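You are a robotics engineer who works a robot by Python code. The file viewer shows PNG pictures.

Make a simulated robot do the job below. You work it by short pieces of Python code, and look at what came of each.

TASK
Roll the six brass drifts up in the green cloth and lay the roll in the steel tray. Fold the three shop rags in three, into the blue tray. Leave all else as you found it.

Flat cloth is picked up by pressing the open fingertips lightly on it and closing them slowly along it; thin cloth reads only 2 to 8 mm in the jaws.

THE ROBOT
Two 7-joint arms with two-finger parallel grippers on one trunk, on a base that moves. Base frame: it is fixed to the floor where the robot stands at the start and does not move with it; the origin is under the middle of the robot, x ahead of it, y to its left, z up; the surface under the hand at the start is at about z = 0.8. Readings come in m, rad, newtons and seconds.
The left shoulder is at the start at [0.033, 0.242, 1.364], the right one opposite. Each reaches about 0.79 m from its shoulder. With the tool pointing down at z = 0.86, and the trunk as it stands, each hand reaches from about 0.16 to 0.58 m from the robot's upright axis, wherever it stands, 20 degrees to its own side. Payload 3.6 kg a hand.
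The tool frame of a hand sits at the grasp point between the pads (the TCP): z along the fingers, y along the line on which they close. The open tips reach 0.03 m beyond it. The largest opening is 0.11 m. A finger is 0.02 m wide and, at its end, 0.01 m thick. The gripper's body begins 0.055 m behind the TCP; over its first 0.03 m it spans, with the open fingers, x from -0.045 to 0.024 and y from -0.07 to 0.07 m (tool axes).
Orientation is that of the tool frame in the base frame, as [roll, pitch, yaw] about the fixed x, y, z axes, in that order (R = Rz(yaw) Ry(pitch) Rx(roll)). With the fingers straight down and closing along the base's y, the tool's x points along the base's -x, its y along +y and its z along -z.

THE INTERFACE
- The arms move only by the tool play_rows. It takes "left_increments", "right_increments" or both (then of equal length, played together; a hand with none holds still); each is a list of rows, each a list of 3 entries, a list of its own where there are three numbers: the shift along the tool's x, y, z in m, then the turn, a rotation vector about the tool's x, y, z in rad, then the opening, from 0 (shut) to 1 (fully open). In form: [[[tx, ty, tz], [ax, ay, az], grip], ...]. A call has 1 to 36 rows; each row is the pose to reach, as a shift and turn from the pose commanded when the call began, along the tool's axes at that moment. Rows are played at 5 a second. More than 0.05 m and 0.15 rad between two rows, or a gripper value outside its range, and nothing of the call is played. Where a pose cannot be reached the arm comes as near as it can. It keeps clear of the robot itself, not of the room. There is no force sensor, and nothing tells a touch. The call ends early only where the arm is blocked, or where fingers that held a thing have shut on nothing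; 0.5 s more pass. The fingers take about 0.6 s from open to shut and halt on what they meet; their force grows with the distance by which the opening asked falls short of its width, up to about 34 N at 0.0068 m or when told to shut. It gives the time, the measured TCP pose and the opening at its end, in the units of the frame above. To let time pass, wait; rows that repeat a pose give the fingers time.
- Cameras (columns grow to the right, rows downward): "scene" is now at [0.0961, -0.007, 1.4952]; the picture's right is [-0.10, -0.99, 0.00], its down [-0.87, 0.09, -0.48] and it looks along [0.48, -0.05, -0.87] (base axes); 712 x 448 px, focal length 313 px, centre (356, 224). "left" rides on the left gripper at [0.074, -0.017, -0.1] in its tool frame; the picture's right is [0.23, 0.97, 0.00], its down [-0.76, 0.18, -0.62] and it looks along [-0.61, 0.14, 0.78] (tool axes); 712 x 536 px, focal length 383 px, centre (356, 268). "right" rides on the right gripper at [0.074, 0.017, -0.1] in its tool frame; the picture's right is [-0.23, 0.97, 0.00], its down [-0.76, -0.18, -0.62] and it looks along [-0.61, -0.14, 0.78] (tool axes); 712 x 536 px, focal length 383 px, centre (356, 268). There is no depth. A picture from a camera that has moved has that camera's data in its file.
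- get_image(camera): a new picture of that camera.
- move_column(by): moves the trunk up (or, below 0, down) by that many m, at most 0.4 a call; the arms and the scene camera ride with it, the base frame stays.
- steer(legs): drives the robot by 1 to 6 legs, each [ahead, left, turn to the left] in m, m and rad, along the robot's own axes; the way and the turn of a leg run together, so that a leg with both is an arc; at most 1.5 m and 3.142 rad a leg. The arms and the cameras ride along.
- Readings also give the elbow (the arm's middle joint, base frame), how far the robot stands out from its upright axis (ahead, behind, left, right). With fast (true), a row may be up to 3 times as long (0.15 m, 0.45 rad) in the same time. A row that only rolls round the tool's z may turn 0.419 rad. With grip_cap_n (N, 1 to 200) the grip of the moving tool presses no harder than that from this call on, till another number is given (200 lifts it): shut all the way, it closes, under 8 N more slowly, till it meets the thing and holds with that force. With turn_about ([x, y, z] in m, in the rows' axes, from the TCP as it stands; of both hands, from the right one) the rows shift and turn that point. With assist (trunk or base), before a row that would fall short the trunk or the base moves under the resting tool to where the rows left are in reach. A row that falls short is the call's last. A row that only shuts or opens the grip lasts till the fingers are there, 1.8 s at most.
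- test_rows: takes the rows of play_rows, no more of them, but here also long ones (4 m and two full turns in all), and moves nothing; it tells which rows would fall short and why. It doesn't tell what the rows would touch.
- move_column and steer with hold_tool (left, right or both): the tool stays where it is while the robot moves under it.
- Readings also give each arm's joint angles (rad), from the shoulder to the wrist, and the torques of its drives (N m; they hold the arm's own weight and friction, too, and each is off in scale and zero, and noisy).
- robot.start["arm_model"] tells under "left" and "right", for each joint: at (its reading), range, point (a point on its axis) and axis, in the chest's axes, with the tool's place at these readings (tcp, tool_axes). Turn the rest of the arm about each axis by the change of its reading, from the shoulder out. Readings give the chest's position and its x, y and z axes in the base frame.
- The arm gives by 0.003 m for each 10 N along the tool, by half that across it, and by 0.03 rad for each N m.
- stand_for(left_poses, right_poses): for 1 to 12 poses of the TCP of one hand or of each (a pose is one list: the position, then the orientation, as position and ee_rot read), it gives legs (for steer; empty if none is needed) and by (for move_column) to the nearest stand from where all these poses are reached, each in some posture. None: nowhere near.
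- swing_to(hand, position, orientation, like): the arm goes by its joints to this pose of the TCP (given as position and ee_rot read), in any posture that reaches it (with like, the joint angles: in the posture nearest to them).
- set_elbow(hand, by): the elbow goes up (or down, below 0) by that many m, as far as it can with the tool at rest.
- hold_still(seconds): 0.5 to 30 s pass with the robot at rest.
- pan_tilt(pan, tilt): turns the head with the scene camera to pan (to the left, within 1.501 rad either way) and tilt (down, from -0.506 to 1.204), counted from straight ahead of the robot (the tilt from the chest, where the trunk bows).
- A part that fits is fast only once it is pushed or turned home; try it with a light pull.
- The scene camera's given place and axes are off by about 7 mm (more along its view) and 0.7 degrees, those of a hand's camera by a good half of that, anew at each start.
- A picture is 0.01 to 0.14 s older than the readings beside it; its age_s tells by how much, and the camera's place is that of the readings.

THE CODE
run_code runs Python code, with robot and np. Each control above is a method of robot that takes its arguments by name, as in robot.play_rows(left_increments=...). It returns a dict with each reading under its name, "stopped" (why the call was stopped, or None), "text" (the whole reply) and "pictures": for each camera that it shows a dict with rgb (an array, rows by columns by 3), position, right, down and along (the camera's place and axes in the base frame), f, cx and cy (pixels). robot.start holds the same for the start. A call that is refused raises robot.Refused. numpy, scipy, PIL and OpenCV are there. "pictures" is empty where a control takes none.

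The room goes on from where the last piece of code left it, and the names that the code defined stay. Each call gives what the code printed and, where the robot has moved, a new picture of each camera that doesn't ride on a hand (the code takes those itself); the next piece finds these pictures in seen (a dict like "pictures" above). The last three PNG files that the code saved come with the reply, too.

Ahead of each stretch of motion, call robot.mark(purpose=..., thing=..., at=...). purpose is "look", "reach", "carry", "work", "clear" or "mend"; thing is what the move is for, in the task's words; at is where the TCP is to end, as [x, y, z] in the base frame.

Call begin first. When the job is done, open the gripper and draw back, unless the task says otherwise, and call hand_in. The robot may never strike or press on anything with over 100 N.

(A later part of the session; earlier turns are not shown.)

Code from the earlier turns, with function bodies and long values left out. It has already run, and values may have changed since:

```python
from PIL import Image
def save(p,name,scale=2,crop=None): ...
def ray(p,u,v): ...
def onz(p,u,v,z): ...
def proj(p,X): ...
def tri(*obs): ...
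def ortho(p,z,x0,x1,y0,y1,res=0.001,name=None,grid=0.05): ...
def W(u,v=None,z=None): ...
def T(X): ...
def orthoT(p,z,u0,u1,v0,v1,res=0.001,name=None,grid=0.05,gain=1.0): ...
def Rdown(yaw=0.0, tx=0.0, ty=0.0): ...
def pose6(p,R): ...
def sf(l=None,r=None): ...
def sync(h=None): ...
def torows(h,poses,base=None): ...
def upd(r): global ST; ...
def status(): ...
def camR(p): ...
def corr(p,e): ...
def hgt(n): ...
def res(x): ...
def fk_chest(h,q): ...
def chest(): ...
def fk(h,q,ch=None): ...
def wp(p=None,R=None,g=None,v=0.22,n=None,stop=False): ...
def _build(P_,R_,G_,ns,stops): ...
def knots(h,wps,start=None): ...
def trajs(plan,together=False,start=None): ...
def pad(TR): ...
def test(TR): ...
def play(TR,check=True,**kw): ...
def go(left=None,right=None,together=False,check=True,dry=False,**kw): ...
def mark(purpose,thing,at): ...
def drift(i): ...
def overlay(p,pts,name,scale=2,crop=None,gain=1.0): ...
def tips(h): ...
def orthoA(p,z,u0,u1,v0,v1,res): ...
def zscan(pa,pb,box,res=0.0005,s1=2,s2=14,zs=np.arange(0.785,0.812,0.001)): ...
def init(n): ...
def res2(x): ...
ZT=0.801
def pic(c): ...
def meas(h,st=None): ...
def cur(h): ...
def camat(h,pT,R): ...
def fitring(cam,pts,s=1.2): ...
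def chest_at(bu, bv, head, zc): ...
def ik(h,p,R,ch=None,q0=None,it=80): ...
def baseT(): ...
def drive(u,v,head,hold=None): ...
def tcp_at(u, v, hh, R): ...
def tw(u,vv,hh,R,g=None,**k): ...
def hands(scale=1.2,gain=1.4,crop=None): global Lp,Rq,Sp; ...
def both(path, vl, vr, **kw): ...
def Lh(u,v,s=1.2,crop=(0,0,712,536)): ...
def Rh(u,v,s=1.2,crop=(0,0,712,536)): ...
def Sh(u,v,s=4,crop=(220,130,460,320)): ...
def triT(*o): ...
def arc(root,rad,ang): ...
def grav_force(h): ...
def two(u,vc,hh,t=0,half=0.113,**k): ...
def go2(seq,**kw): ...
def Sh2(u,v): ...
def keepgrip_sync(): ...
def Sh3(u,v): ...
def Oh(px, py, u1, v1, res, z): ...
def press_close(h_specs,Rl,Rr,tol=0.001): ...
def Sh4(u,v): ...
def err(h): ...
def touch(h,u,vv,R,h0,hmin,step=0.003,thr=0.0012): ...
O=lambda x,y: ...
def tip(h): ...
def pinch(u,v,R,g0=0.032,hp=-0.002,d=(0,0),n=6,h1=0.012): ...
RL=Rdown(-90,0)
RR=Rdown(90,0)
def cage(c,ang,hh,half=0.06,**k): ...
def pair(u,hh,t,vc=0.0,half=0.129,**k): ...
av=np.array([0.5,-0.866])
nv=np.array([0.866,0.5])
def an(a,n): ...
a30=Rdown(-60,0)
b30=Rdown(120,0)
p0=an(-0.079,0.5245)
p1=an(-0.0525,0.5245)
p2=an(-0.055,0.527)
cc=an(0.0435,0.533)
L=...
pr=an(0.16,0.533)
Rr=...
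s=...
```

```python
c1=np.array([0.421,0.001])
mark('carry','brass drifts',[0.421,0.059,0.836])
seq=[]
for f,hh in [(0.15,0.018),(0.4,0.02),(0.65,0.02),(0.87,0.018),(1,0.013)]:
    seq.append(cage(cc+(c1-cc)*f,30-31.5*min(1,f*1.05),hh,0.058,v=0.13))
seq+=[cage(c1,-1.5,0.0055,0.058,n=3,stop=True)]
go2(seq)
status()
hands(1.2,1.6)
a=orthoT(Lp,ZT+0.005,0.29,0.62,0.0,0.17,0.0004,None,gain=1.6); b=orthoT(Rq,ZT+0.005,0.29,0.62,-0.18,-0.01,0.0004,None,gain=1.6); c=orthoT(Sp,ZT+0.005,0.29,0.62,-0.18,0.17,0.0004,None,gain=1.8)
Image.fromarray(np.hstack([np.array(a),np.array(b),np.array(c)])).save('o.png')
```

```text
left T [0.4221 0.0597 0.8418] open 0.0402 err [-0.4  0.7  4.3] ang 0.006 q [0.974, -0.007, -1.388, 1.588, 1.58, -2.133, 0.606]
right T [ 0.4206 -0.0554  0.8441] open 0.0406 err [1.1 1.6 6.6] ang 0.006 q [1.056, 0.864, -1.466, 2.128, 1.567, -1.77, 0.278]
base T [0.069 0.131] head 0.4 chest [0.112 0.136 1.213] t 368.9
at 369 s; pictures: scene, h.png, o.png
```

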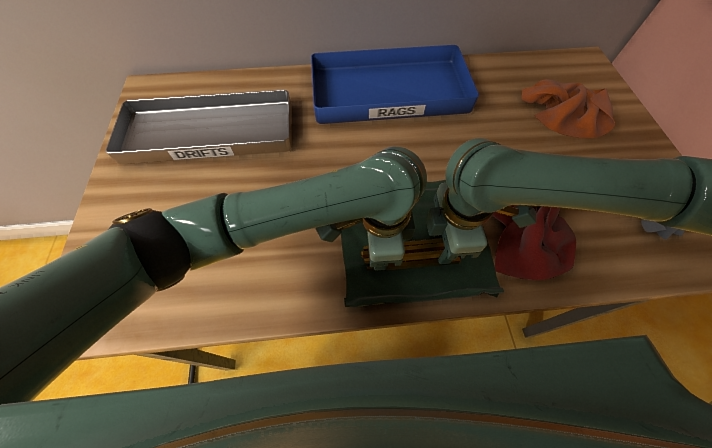

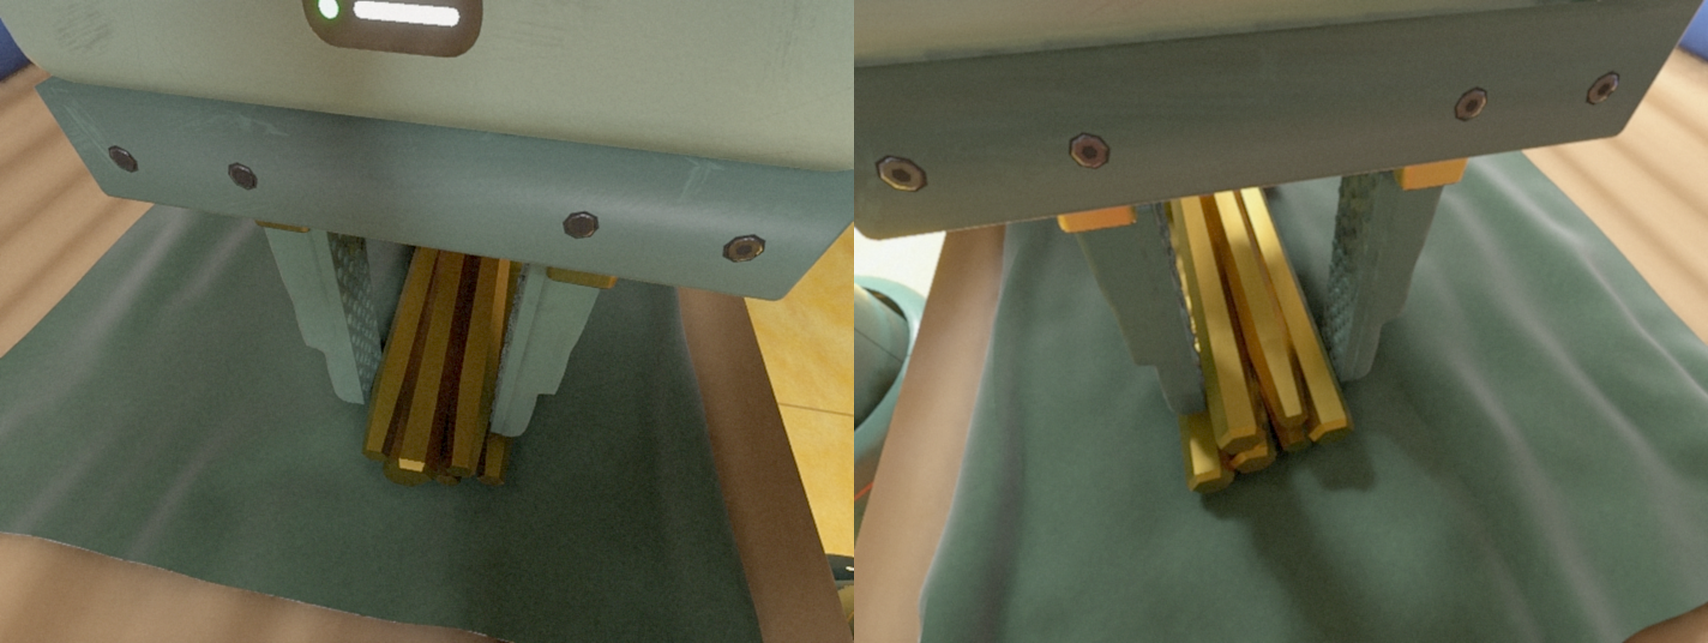

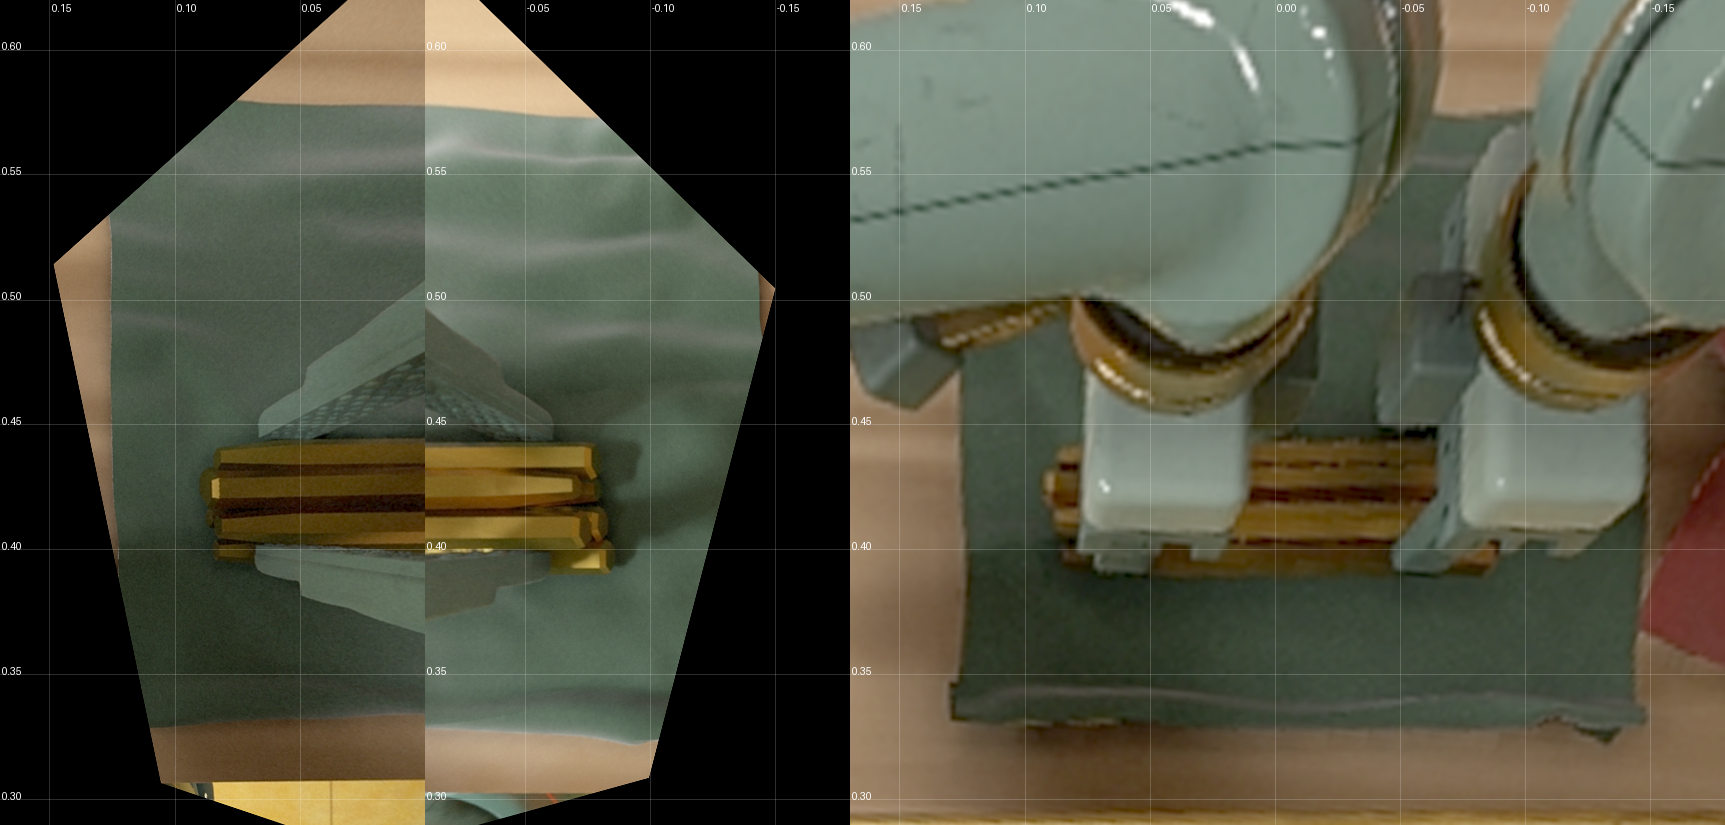

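```python
mark('clear','brass drifts',[0.345,0.15,0.875])
l1=cage(c1,-1.5,0.022,0.058,g=0.044,n=3); l2=cage(c1,-1.5,0.045,0.062,g=0.046,n=2)
go(left=[l1[0],l2[0],tw(0.345,0.145,0.04,RL,g=0.05)],right=[l1[1],l2[1],tw(0.345,-0.16,0.04,RR,g=0.05)],together=True)
hands(1.2,1.6)
A=overlay(Lp,[],None,3,crop=(200,130,500,360),gain=1.8).rotate(180);B=overlay(Rq,[],None,3,crop=(200,130,500,360),gain=1.8).rotate(180)
Image.fromarray(np.hstack([np.array(A),np.array(B)])).save('a.png')
a=orthoT(Lp,ZT+0.003,0.29,0.47,0.06,0.16,0.00025,None,gain=1.6,grid=0.02); b=orthoT(Rq,ZT+0.003,0.29,0.47,-0.17,-0.07,0.00025,None,gain=1.6,grid=0.02); c=orthoT(Sp,ZT+0.003,0.29,0.47,-0.17,0.16,0.00025,None,gain=1.8,grid=0.02)
Image.fromarray(np.hstack([np.array(a),np.array(b),np.array(c)])).save('o.png')
```

```text
at 371 s; pictures: scene, h.png, a.png
```

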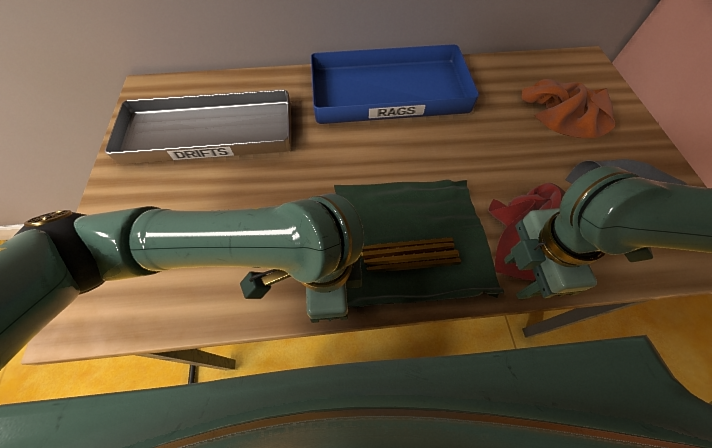

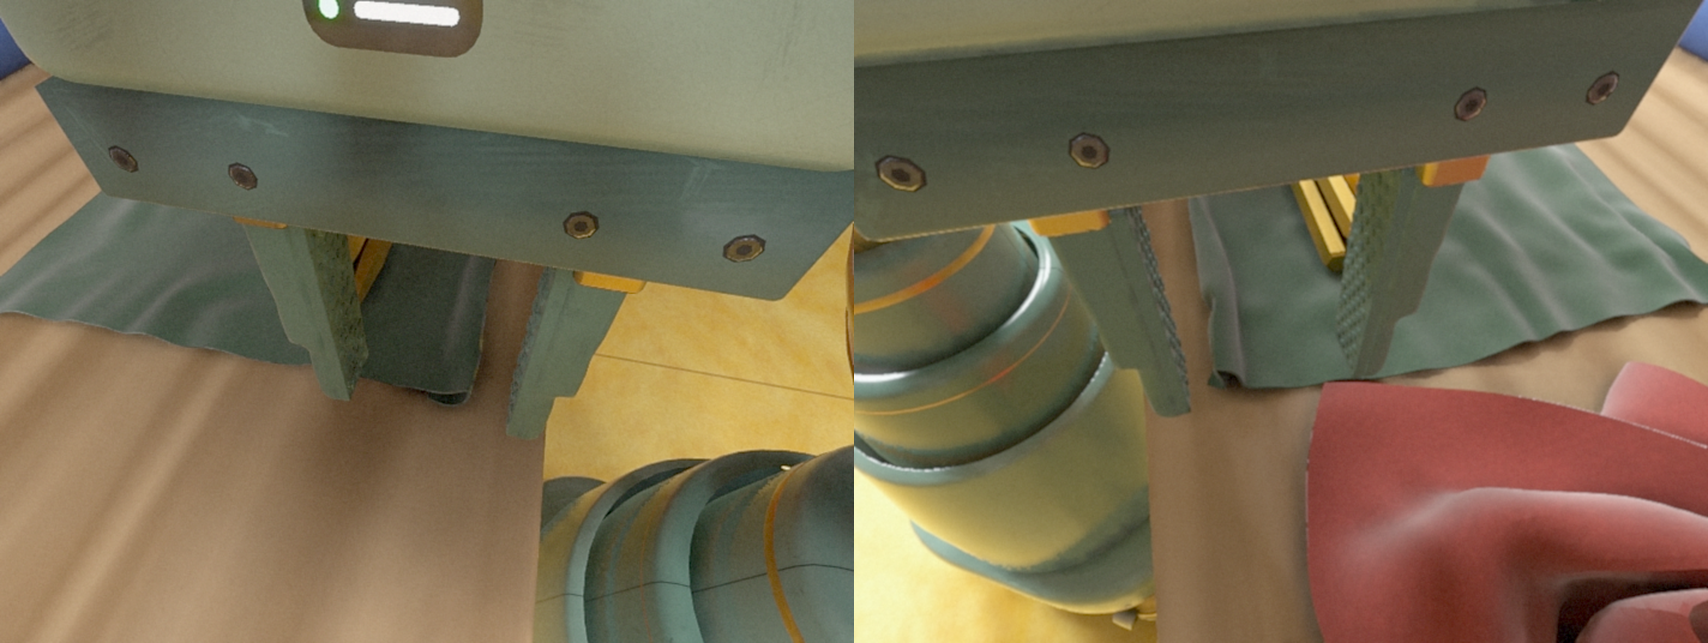

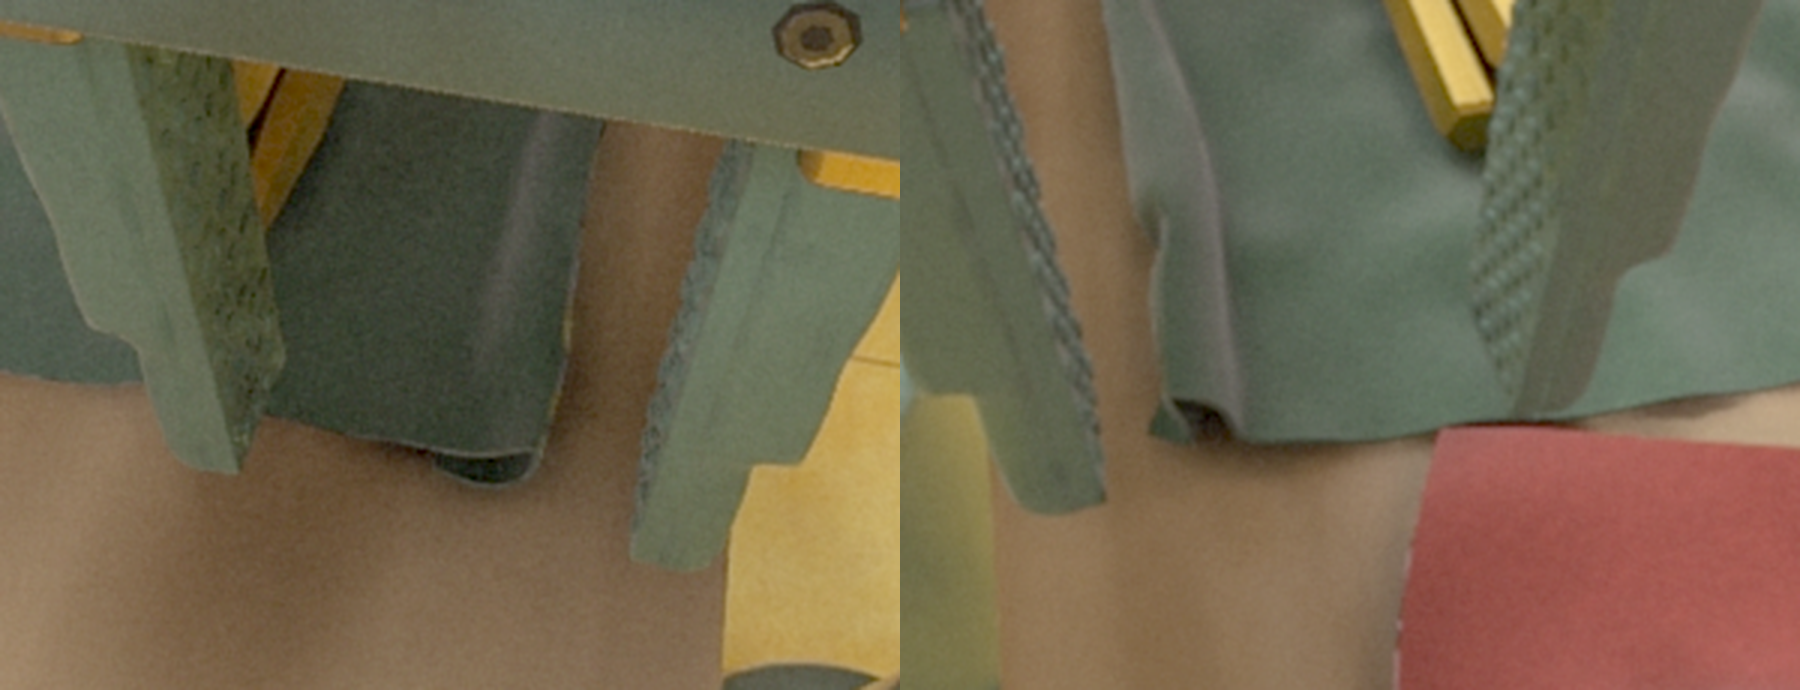

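```python
orthoT(Sp,ZT+0.010,0.30,0.62,-0.18,0.16,0.0003,'o.png',gain=1.8,grid=0.02)
```

```text
at 371 s; pictures: o.png
```

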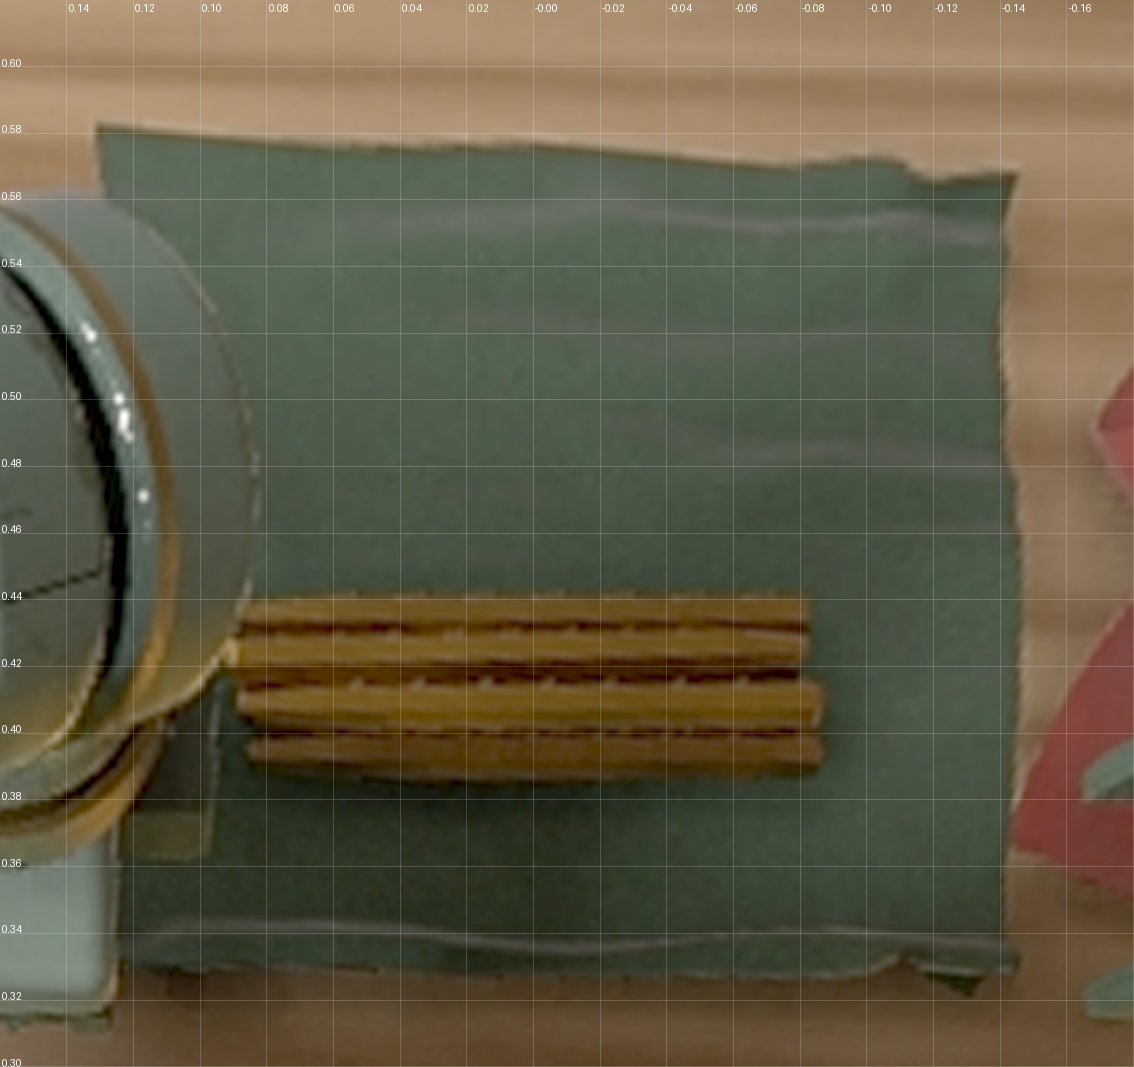

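```python
c2=np.array([0.415,0.001]);c3=np.array([0.462,0.001])
mark('mend','brass drifts',[0.462,0.059,0.836])
seq=[cage(c2,0,0.045,0.058,g=0.07),cage(c2,0,0.004,0.058,n=4,stop=True),cage(c2,0,0.004,0.058,g=0.0585,n=2),cage(c3,-2,0.004,0.058,n=7,stop=True)]
go2(seq,grip_cap_n=10)
status()
hands(1.2,1.6)
orthoT(Sp,ZT+0.005,0.30,0.62,-0.18,0.16,0.0004,'o.png',gain=1.8,grid=0.02)
```

```text
left T [0.4631 0.0593 0.836 ] open 0.0589 err [-0.9  0.3  0. ] ang 0.002 q [0.988, -0.037, -1.323, 1.436, 1.536, -2.086, 0.438]
right T [ 0.4597 -0.0558  0.8361] open 0.0585 err [-0.3  1.1  0.1] ang 0.001 q [1.063, 0.81, -1.424, 1.983, 1.587, -1.749, 0.175]
base T [0.069 0.131] head 0.4 chest [0.113 0.135 1.212] t 376.1
at 376 s; pictures: scene, h.png, o.png
```

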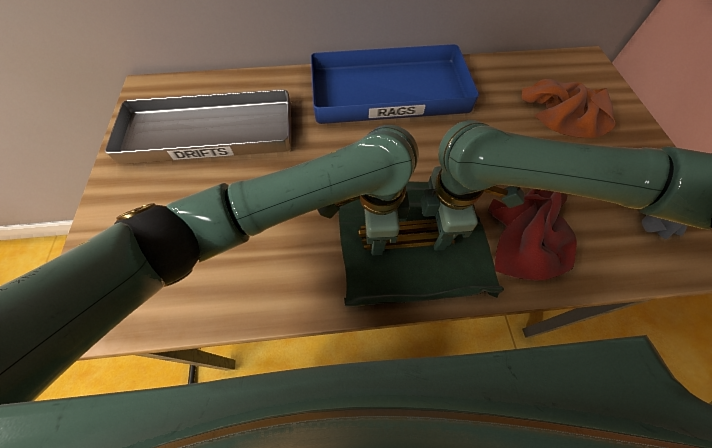

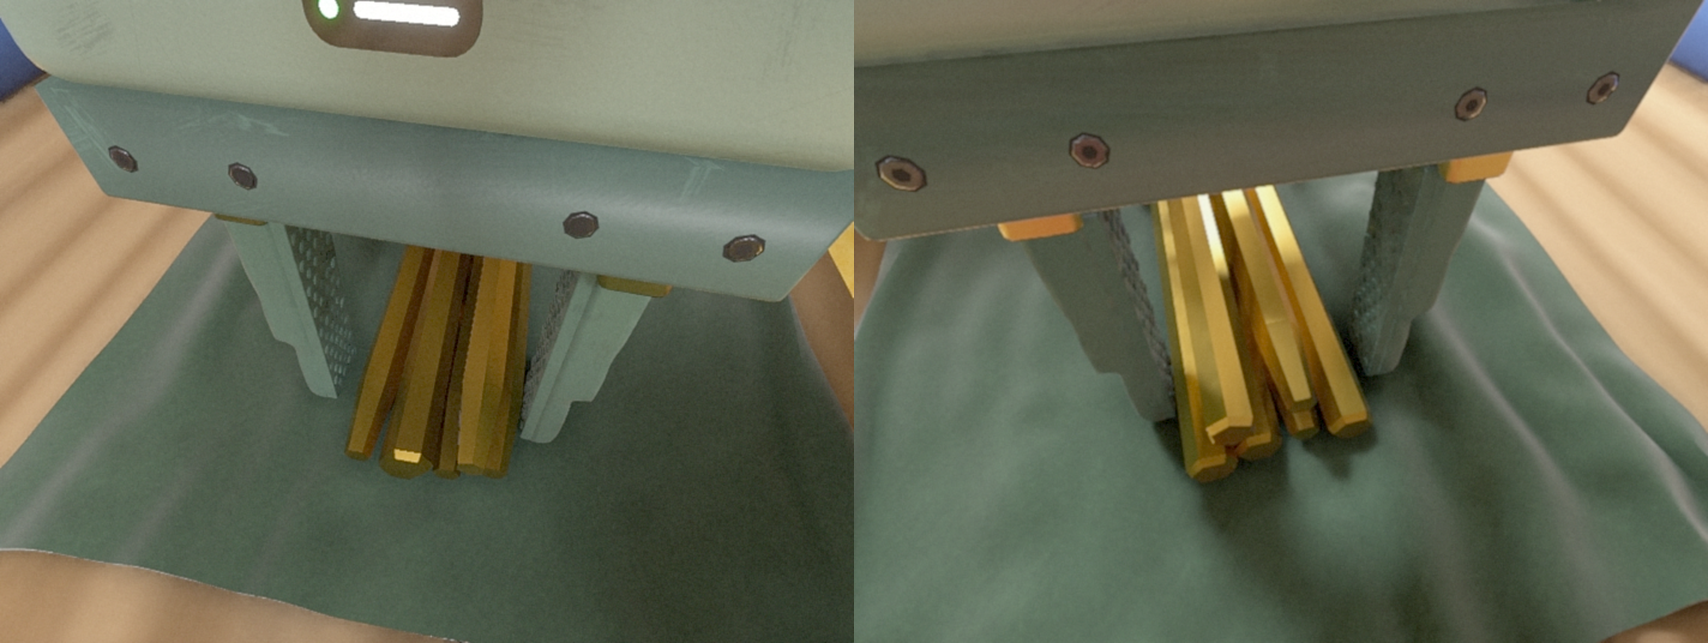

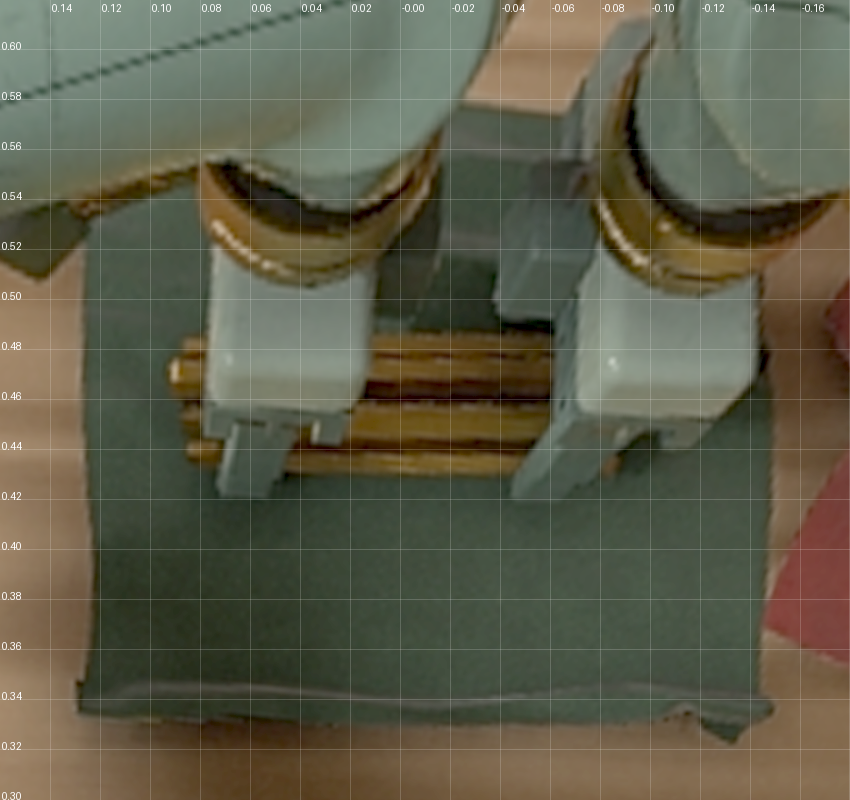

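```python
c4=np.array([0.472,0.001])
mark('mend','brass drifts',[0.472,0.059,0.836])
seq=[cage(c4,-2,0.004,0.058,n=2,stop=True),cage(c4-[0.003,0],-2,0.006,0.058,g=0.068,n=2),cage(c4-[0.002,0],-2,0.04,0.058,n=2)]
go(left=[s[0] for s in seq]+[tw(0.565,0.125,0.03,RL,g=0.026)],right=[s[1] for s in seq]+[tw(0.553,-0.14,0.03,RR,g=0.026)],together=True,grip_cap_n=200)
hands(1.2,1.6)
a=orthoT(Lp,ZT+0.002,0.42,0.61,0.06,0.16,0.00025,None,gain=1.6,grid=0.02); b=orthoT(Rq,ZT+0.002,0.42,0.61,-0.17,-0.07,0.00025,None,gain=1.6,grid=0.02); c=orthoT(Sp,ZT+0.002,0.42,0.61,-0.12,0.12,0.00025,None,gain=1.8,grid=0.02)
Image.fromarray(np.hstack([np.array(a),np.array(b),np.array(c)])).save('o.png')
```

```text
at 379 s; pictures: scene, h.png, o.png
```

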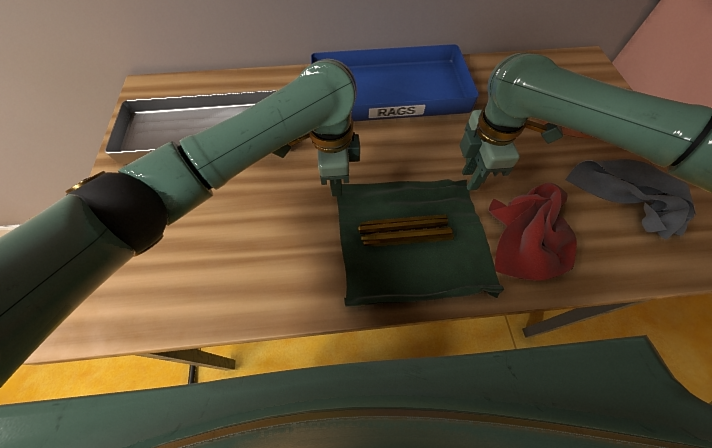

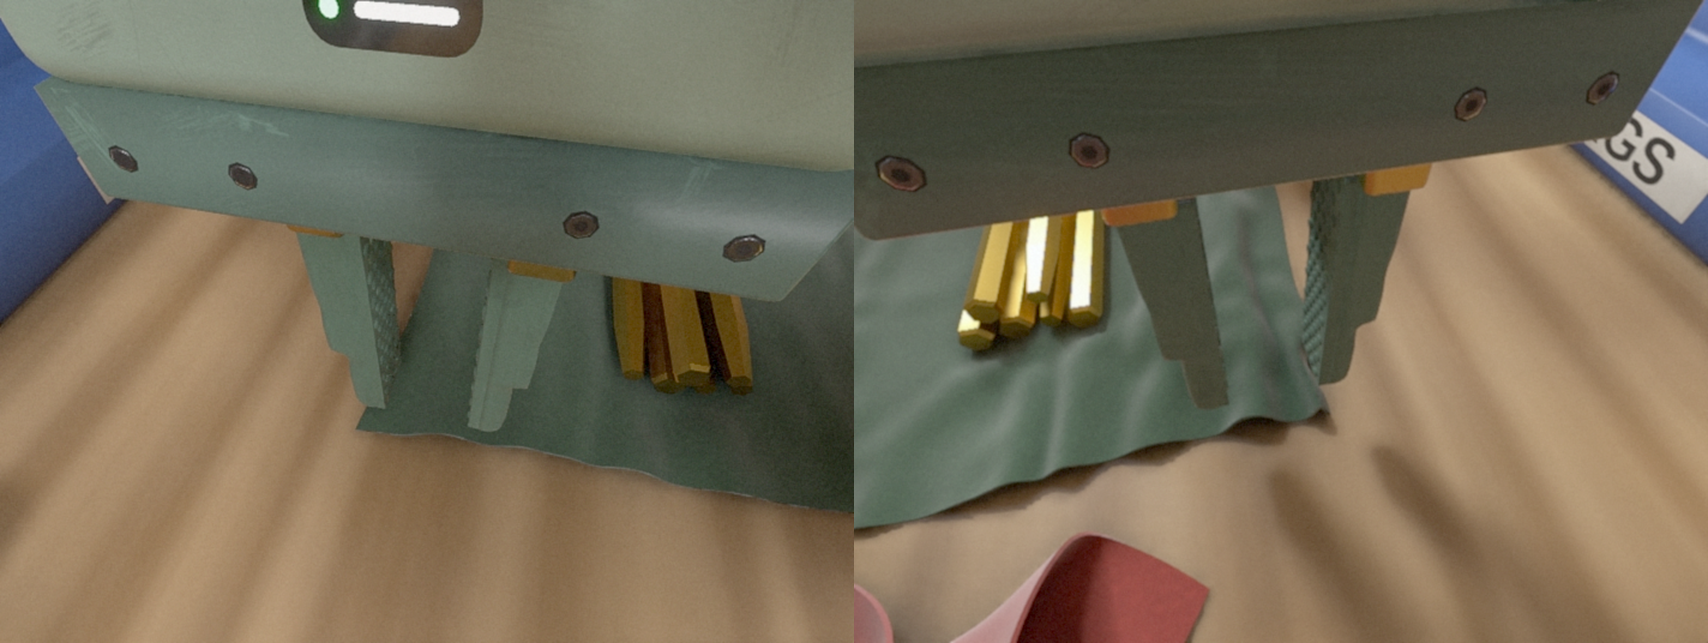

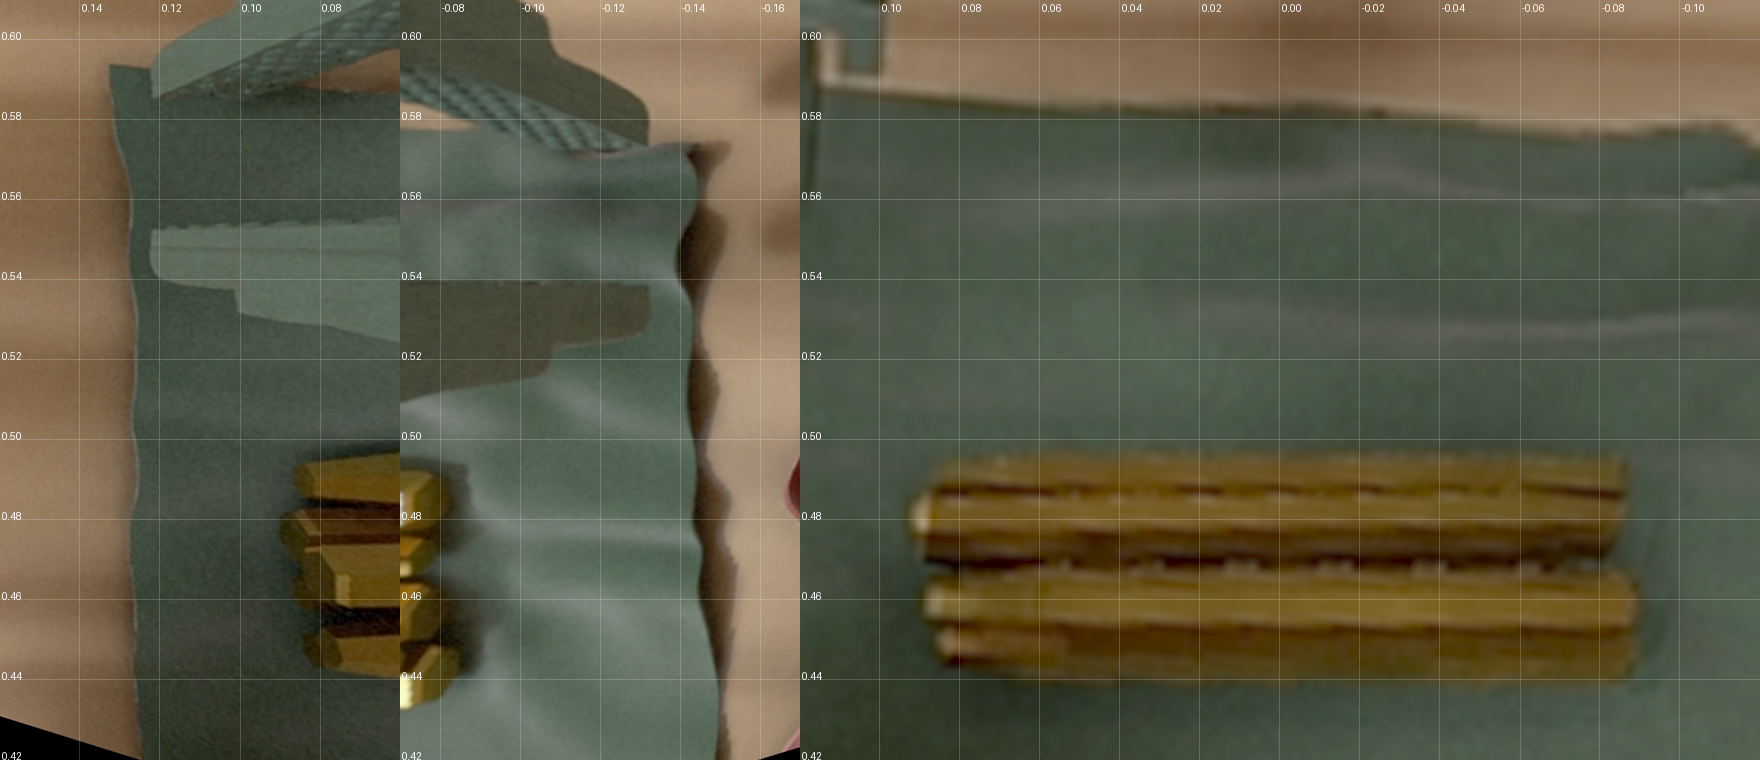

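```python
mark('work','green cloth',[0.445,0.119,0.855])
L=[tw(0.577,0.119,0.012,RL,g=0.024,n=2),tw(0.577,0.119,-0.0018,RL,n=3,stop=True),tw(0.577,0.119,-0.0018,RL,n=1),tw(0.570,0.119,-0.0018,RL,g=0.004,n=5),tw(0.569,0.119,-0.0012,RL,g=0,n=2,stop=True),
   tw(0.555,0.119,0.028,RL,n=2),tw(0.515,0.119,0.058,RL,n=3),tw(0.47,0.119,0.056,RL,n=3),tw(0.443,0.119,0.026,RL,n=4)]
Rr=[tw(0.559,-0.133,0.014,RR,g=0.024,n=2),tw(0.559,-0.133,-0.0015,RR,n=3,stop=True),tw(0.559,-0.133,-0.0015,RR,n=1),tw(0.552,-0.133,-0.0015,RR,g=0.004,n=5),tw(0.551,-0.133,-0.001,RR,g=0,n=2,stop=True),
   tw(0.542,-0.133,0.027,RR,n=2),tw(0.51,-0.134,0.055,RR,n=3),tw(0.47,-0.134,0.053,RR,n=3),tw(0.446,-0.134,0.026,RR,n=4)]
go(left=L,right=Rr,together=True)
status()
hands(1.2,1.6)
orthoT(Sp,ZT+0.015,0.30,0.62,-0.18,0.16,0.0004,'o.png',gain=1.8,grid=0.02)
```

```text
left T [0.4423 0.1202 0.8579] open 0.002 err [-0.7  1.2 -0.1] ang 0.004 q [0.991, 0.169, -1.326, 1.744, 1.667, -2.197, 0.616]
right T [ 0.4456 -0.1323  0.8581] open 0.002 err [-0.4  1.7  0.1] ang 0.004 q [1.042, 1.058, -1.363, 2.082, 1.627, -1.691, -0.028]
base T [0.069 0.131] head 0.4 chest [0.113 0.135 1.213] t 384.6
at 385 s; pictures: scene, h.png, o.png
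```

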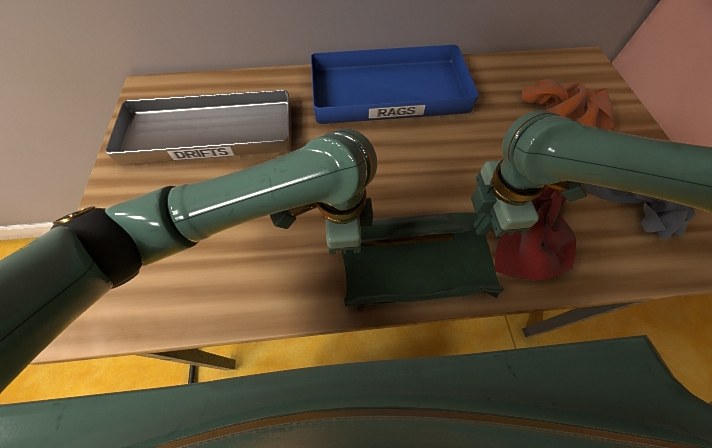

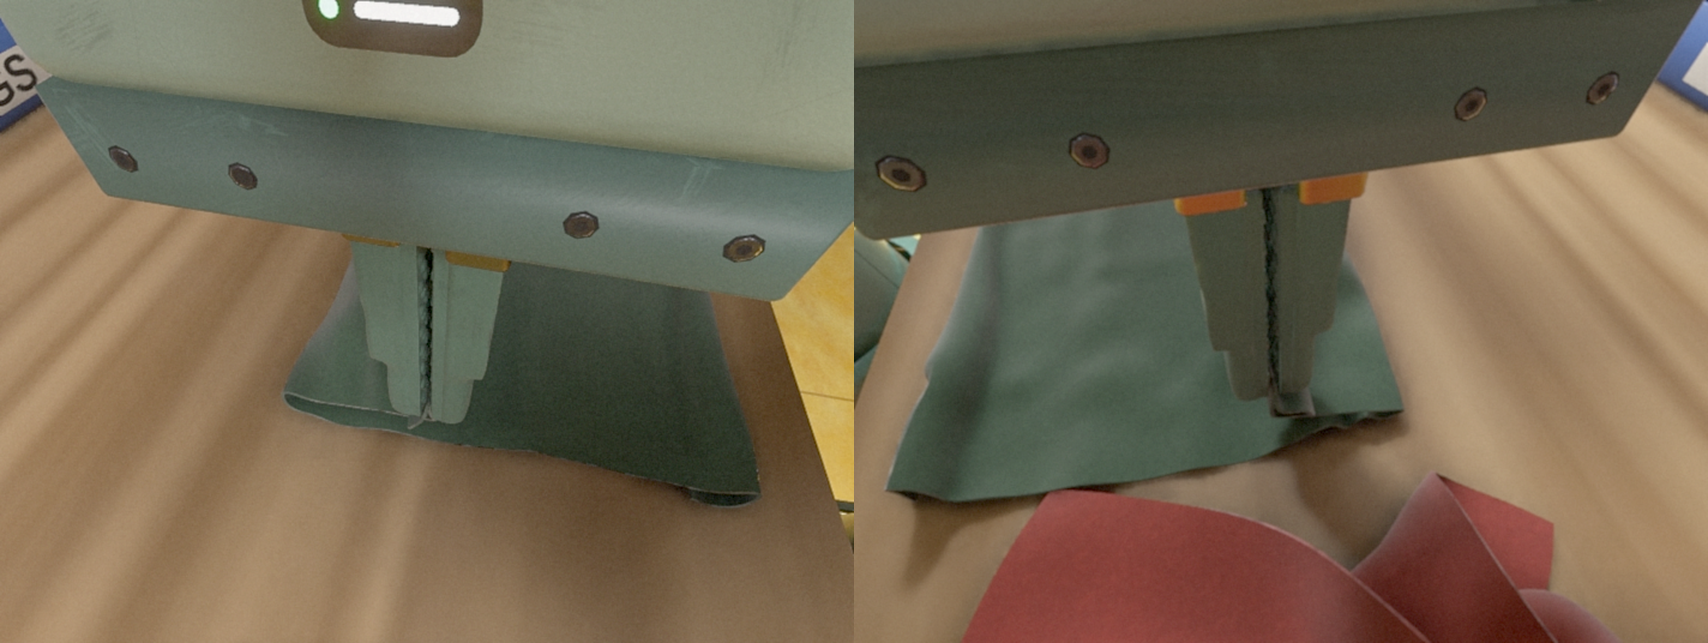

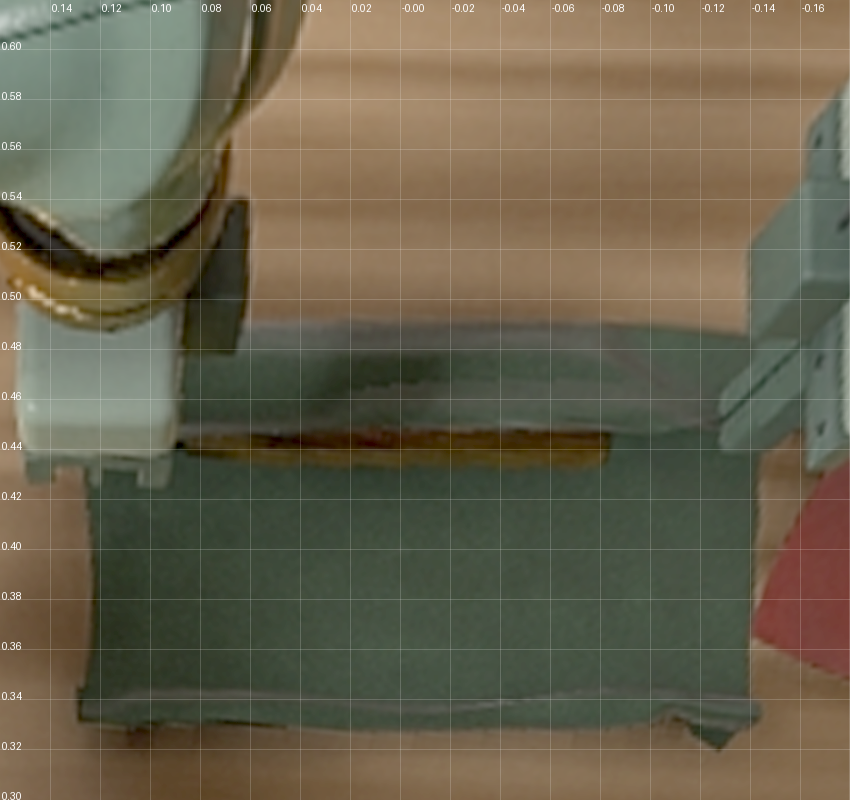

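```python
mark('work','green cloth',[0.43,0.119,0.845])
go(left=[tw(0.432,0.119,0.013,RL,n=3,stop=True),tw(0.425,0.119,0.009,RL,g=0.016,n=2),tw(0.403,0.119,0.006,RL,g=0.02,n=3),tw(0.385,0.125,0.03,RL,n=2),tw(0.345,0.135,0.035,RL,g=0.034,n=2)],
   right=[tw(0.436,-0.134,0.014,RR,n=3,stop=True),tw(0.429,-0.134,0.010,RR,g=0.016,n=2),tw(0.407,-0.134,0.007,RR,g=0.02,n=3),tw(0.387,-0.136,0.03,RR,n=2),tw(0.342,-0.14,0.035,RR,g=0.034,n=2)],together=True)
hands(1.2,1.6)
orthoT(Sp,ZT+0.010,0.30,0.56,-0.18,0.16,0.0003,'o.png',gain=1.8,grid=0.02)
A=overlay(Lp,[],None,3,crop=(240,130,560,380),gain=1.9).rotate(180);B=overlay(Rq,[],None,3,crop=(130,150,450,400),gain=1.8).rotate(180)
Image.fromarray(np.hstack([np.array(A),np.array(B)])).save('a.png')
```

```text
at 387 s; pictures: scene, h.png, o.png, a.png
```

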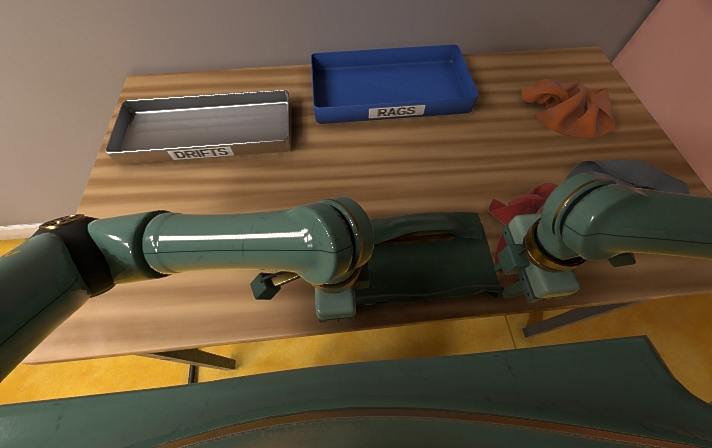

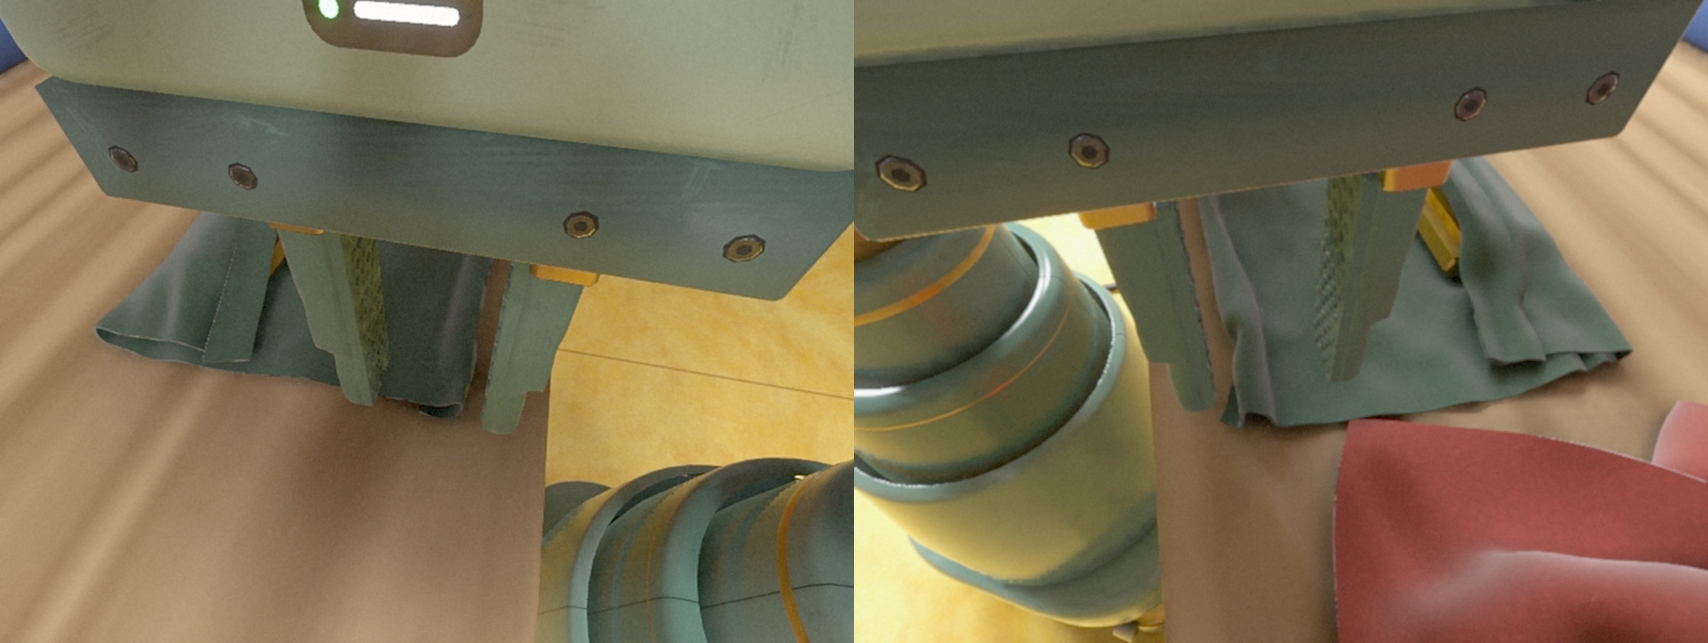

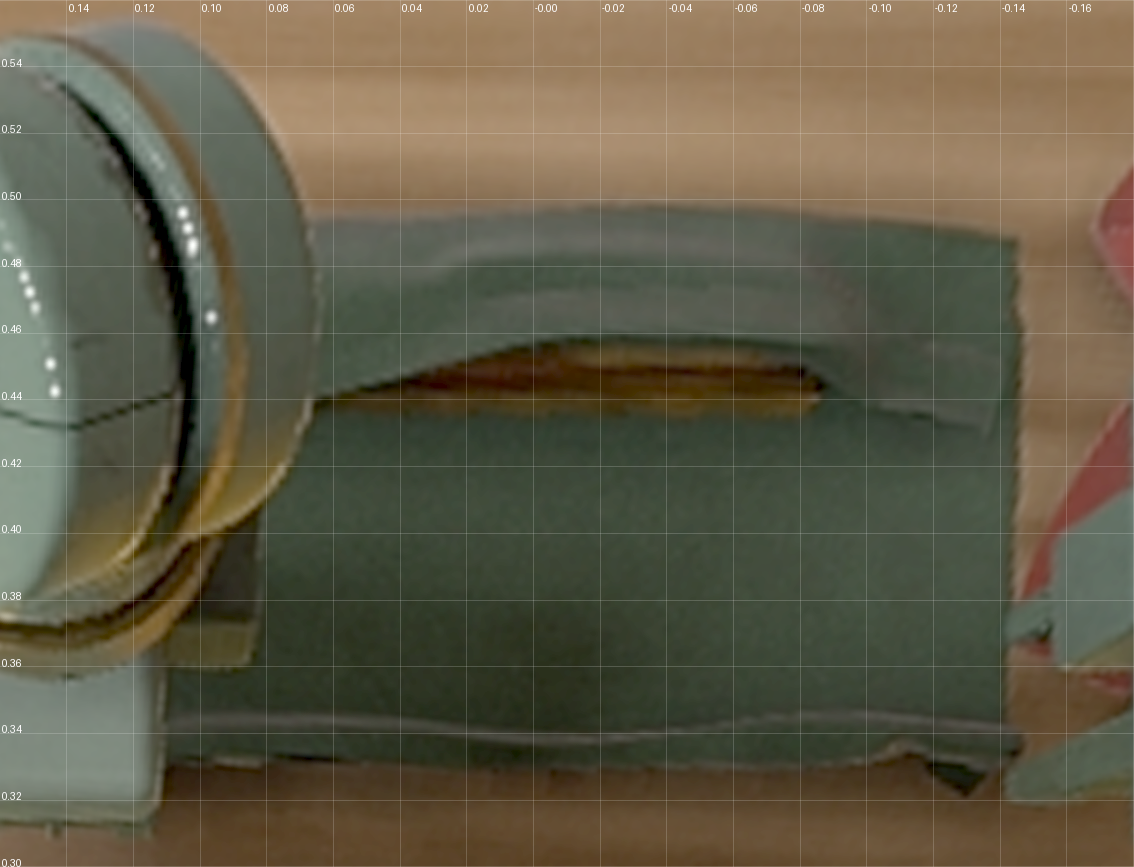

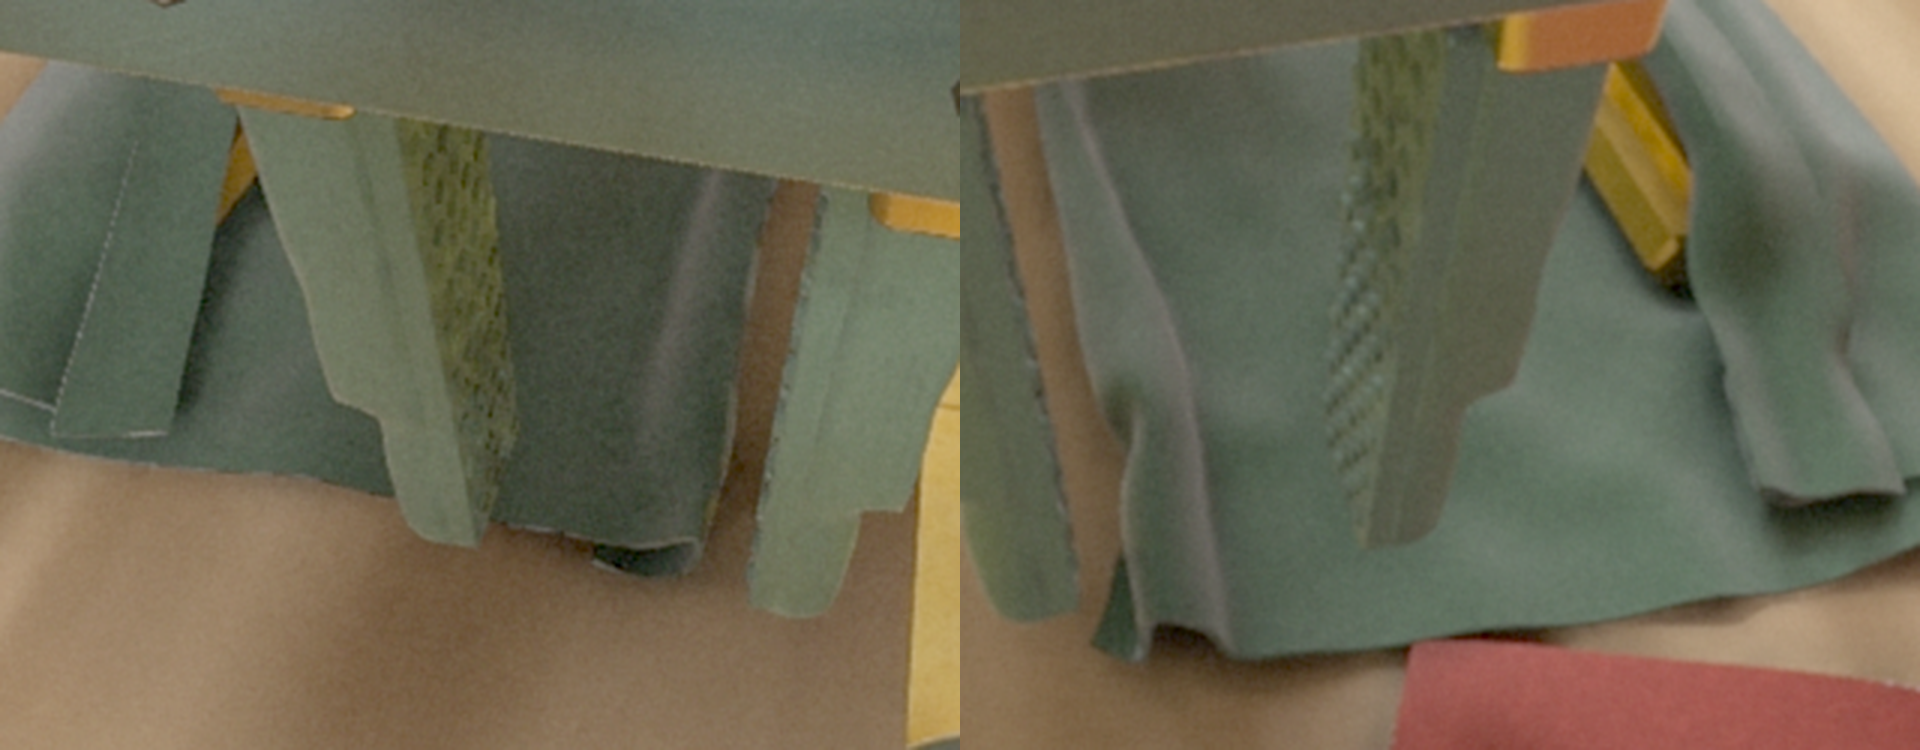

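```python
mark('work','green cloth',[0.515,0.117,0.845])
L=[tw(0.341,0.116,0.02,RL,g=0.03,n=2),tw(0.341,0.116,-0.0008,RL,n=3,stop=True),tw(0.341,0.116,-0.0008,RL,n=1),tw(0.350,0.116,-0.0008,RL,g=0.004,n=5),tw(0.351,0.116,-0.0003,RL,g=0,n=2,stop=True),
   tw(0.364,0.116,0.03,RL,n=2),tw(0.40,0.117,0.066,RL,n=3),tw(0.445,0.118,0.082,RL,n=3),tw(0.495,0.118,0.064,RL,n=3),tw(0.518,0.118,0.032,RL,n=3)]
Rr=[tw(0.338,-0.131,0.02,RR,g=0.03,n=2),tw(0.338,-0.131,-0.0008,RR,n=3,stop=True),tw(0.338,-0.131,-0.0008,RR,n=1),tw(0.347,-0.131,-0.0008,RR,g=0.004,n=5),tw(0.348,-0.131,-0.0003,RR,g=0,n=2,stop=True),
   tw(0.362,-0.131,0.031,RR,n=2),tw(0.40,-0.132,0.069,RR,n=3),tw(0.445,-0.132,0.085,RR,n=3),tw(0.496,-0.132,0.066,RR,n=3),tw(0.52,-0.132,0.033,RR,n=3)]
go(left=L,right=Rr,together=True)
status()
hands(1.2,1.6)
orthoT(Sp,ZT+0.015,0.36,0.60,-0.18,0.16,0.0004,'o.png',gain=1.8,grid=0.02)
```

```text
left T [0.5176 0.1187 0.8639] open 0.0023 err [-0.4  0.7 -0.1] ang 0.007 q [1.025, 0.087, -1.185, 1.457, 1.62, -2.169, 0.353]
right T [ 0.5192 -0.1309  0.865 ] open 0.0023 err [-0.8  1.1  0. ] ang 0.003 q [1.101, 0.909, -1.292, 1.808, 1.719, -1.759, -0.157]
base T [0.069 0.131] head 0.4 chest [0.113 0.135 1.213] t 394.4
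at 394 s; pictures: scene, h.png, o.png
```

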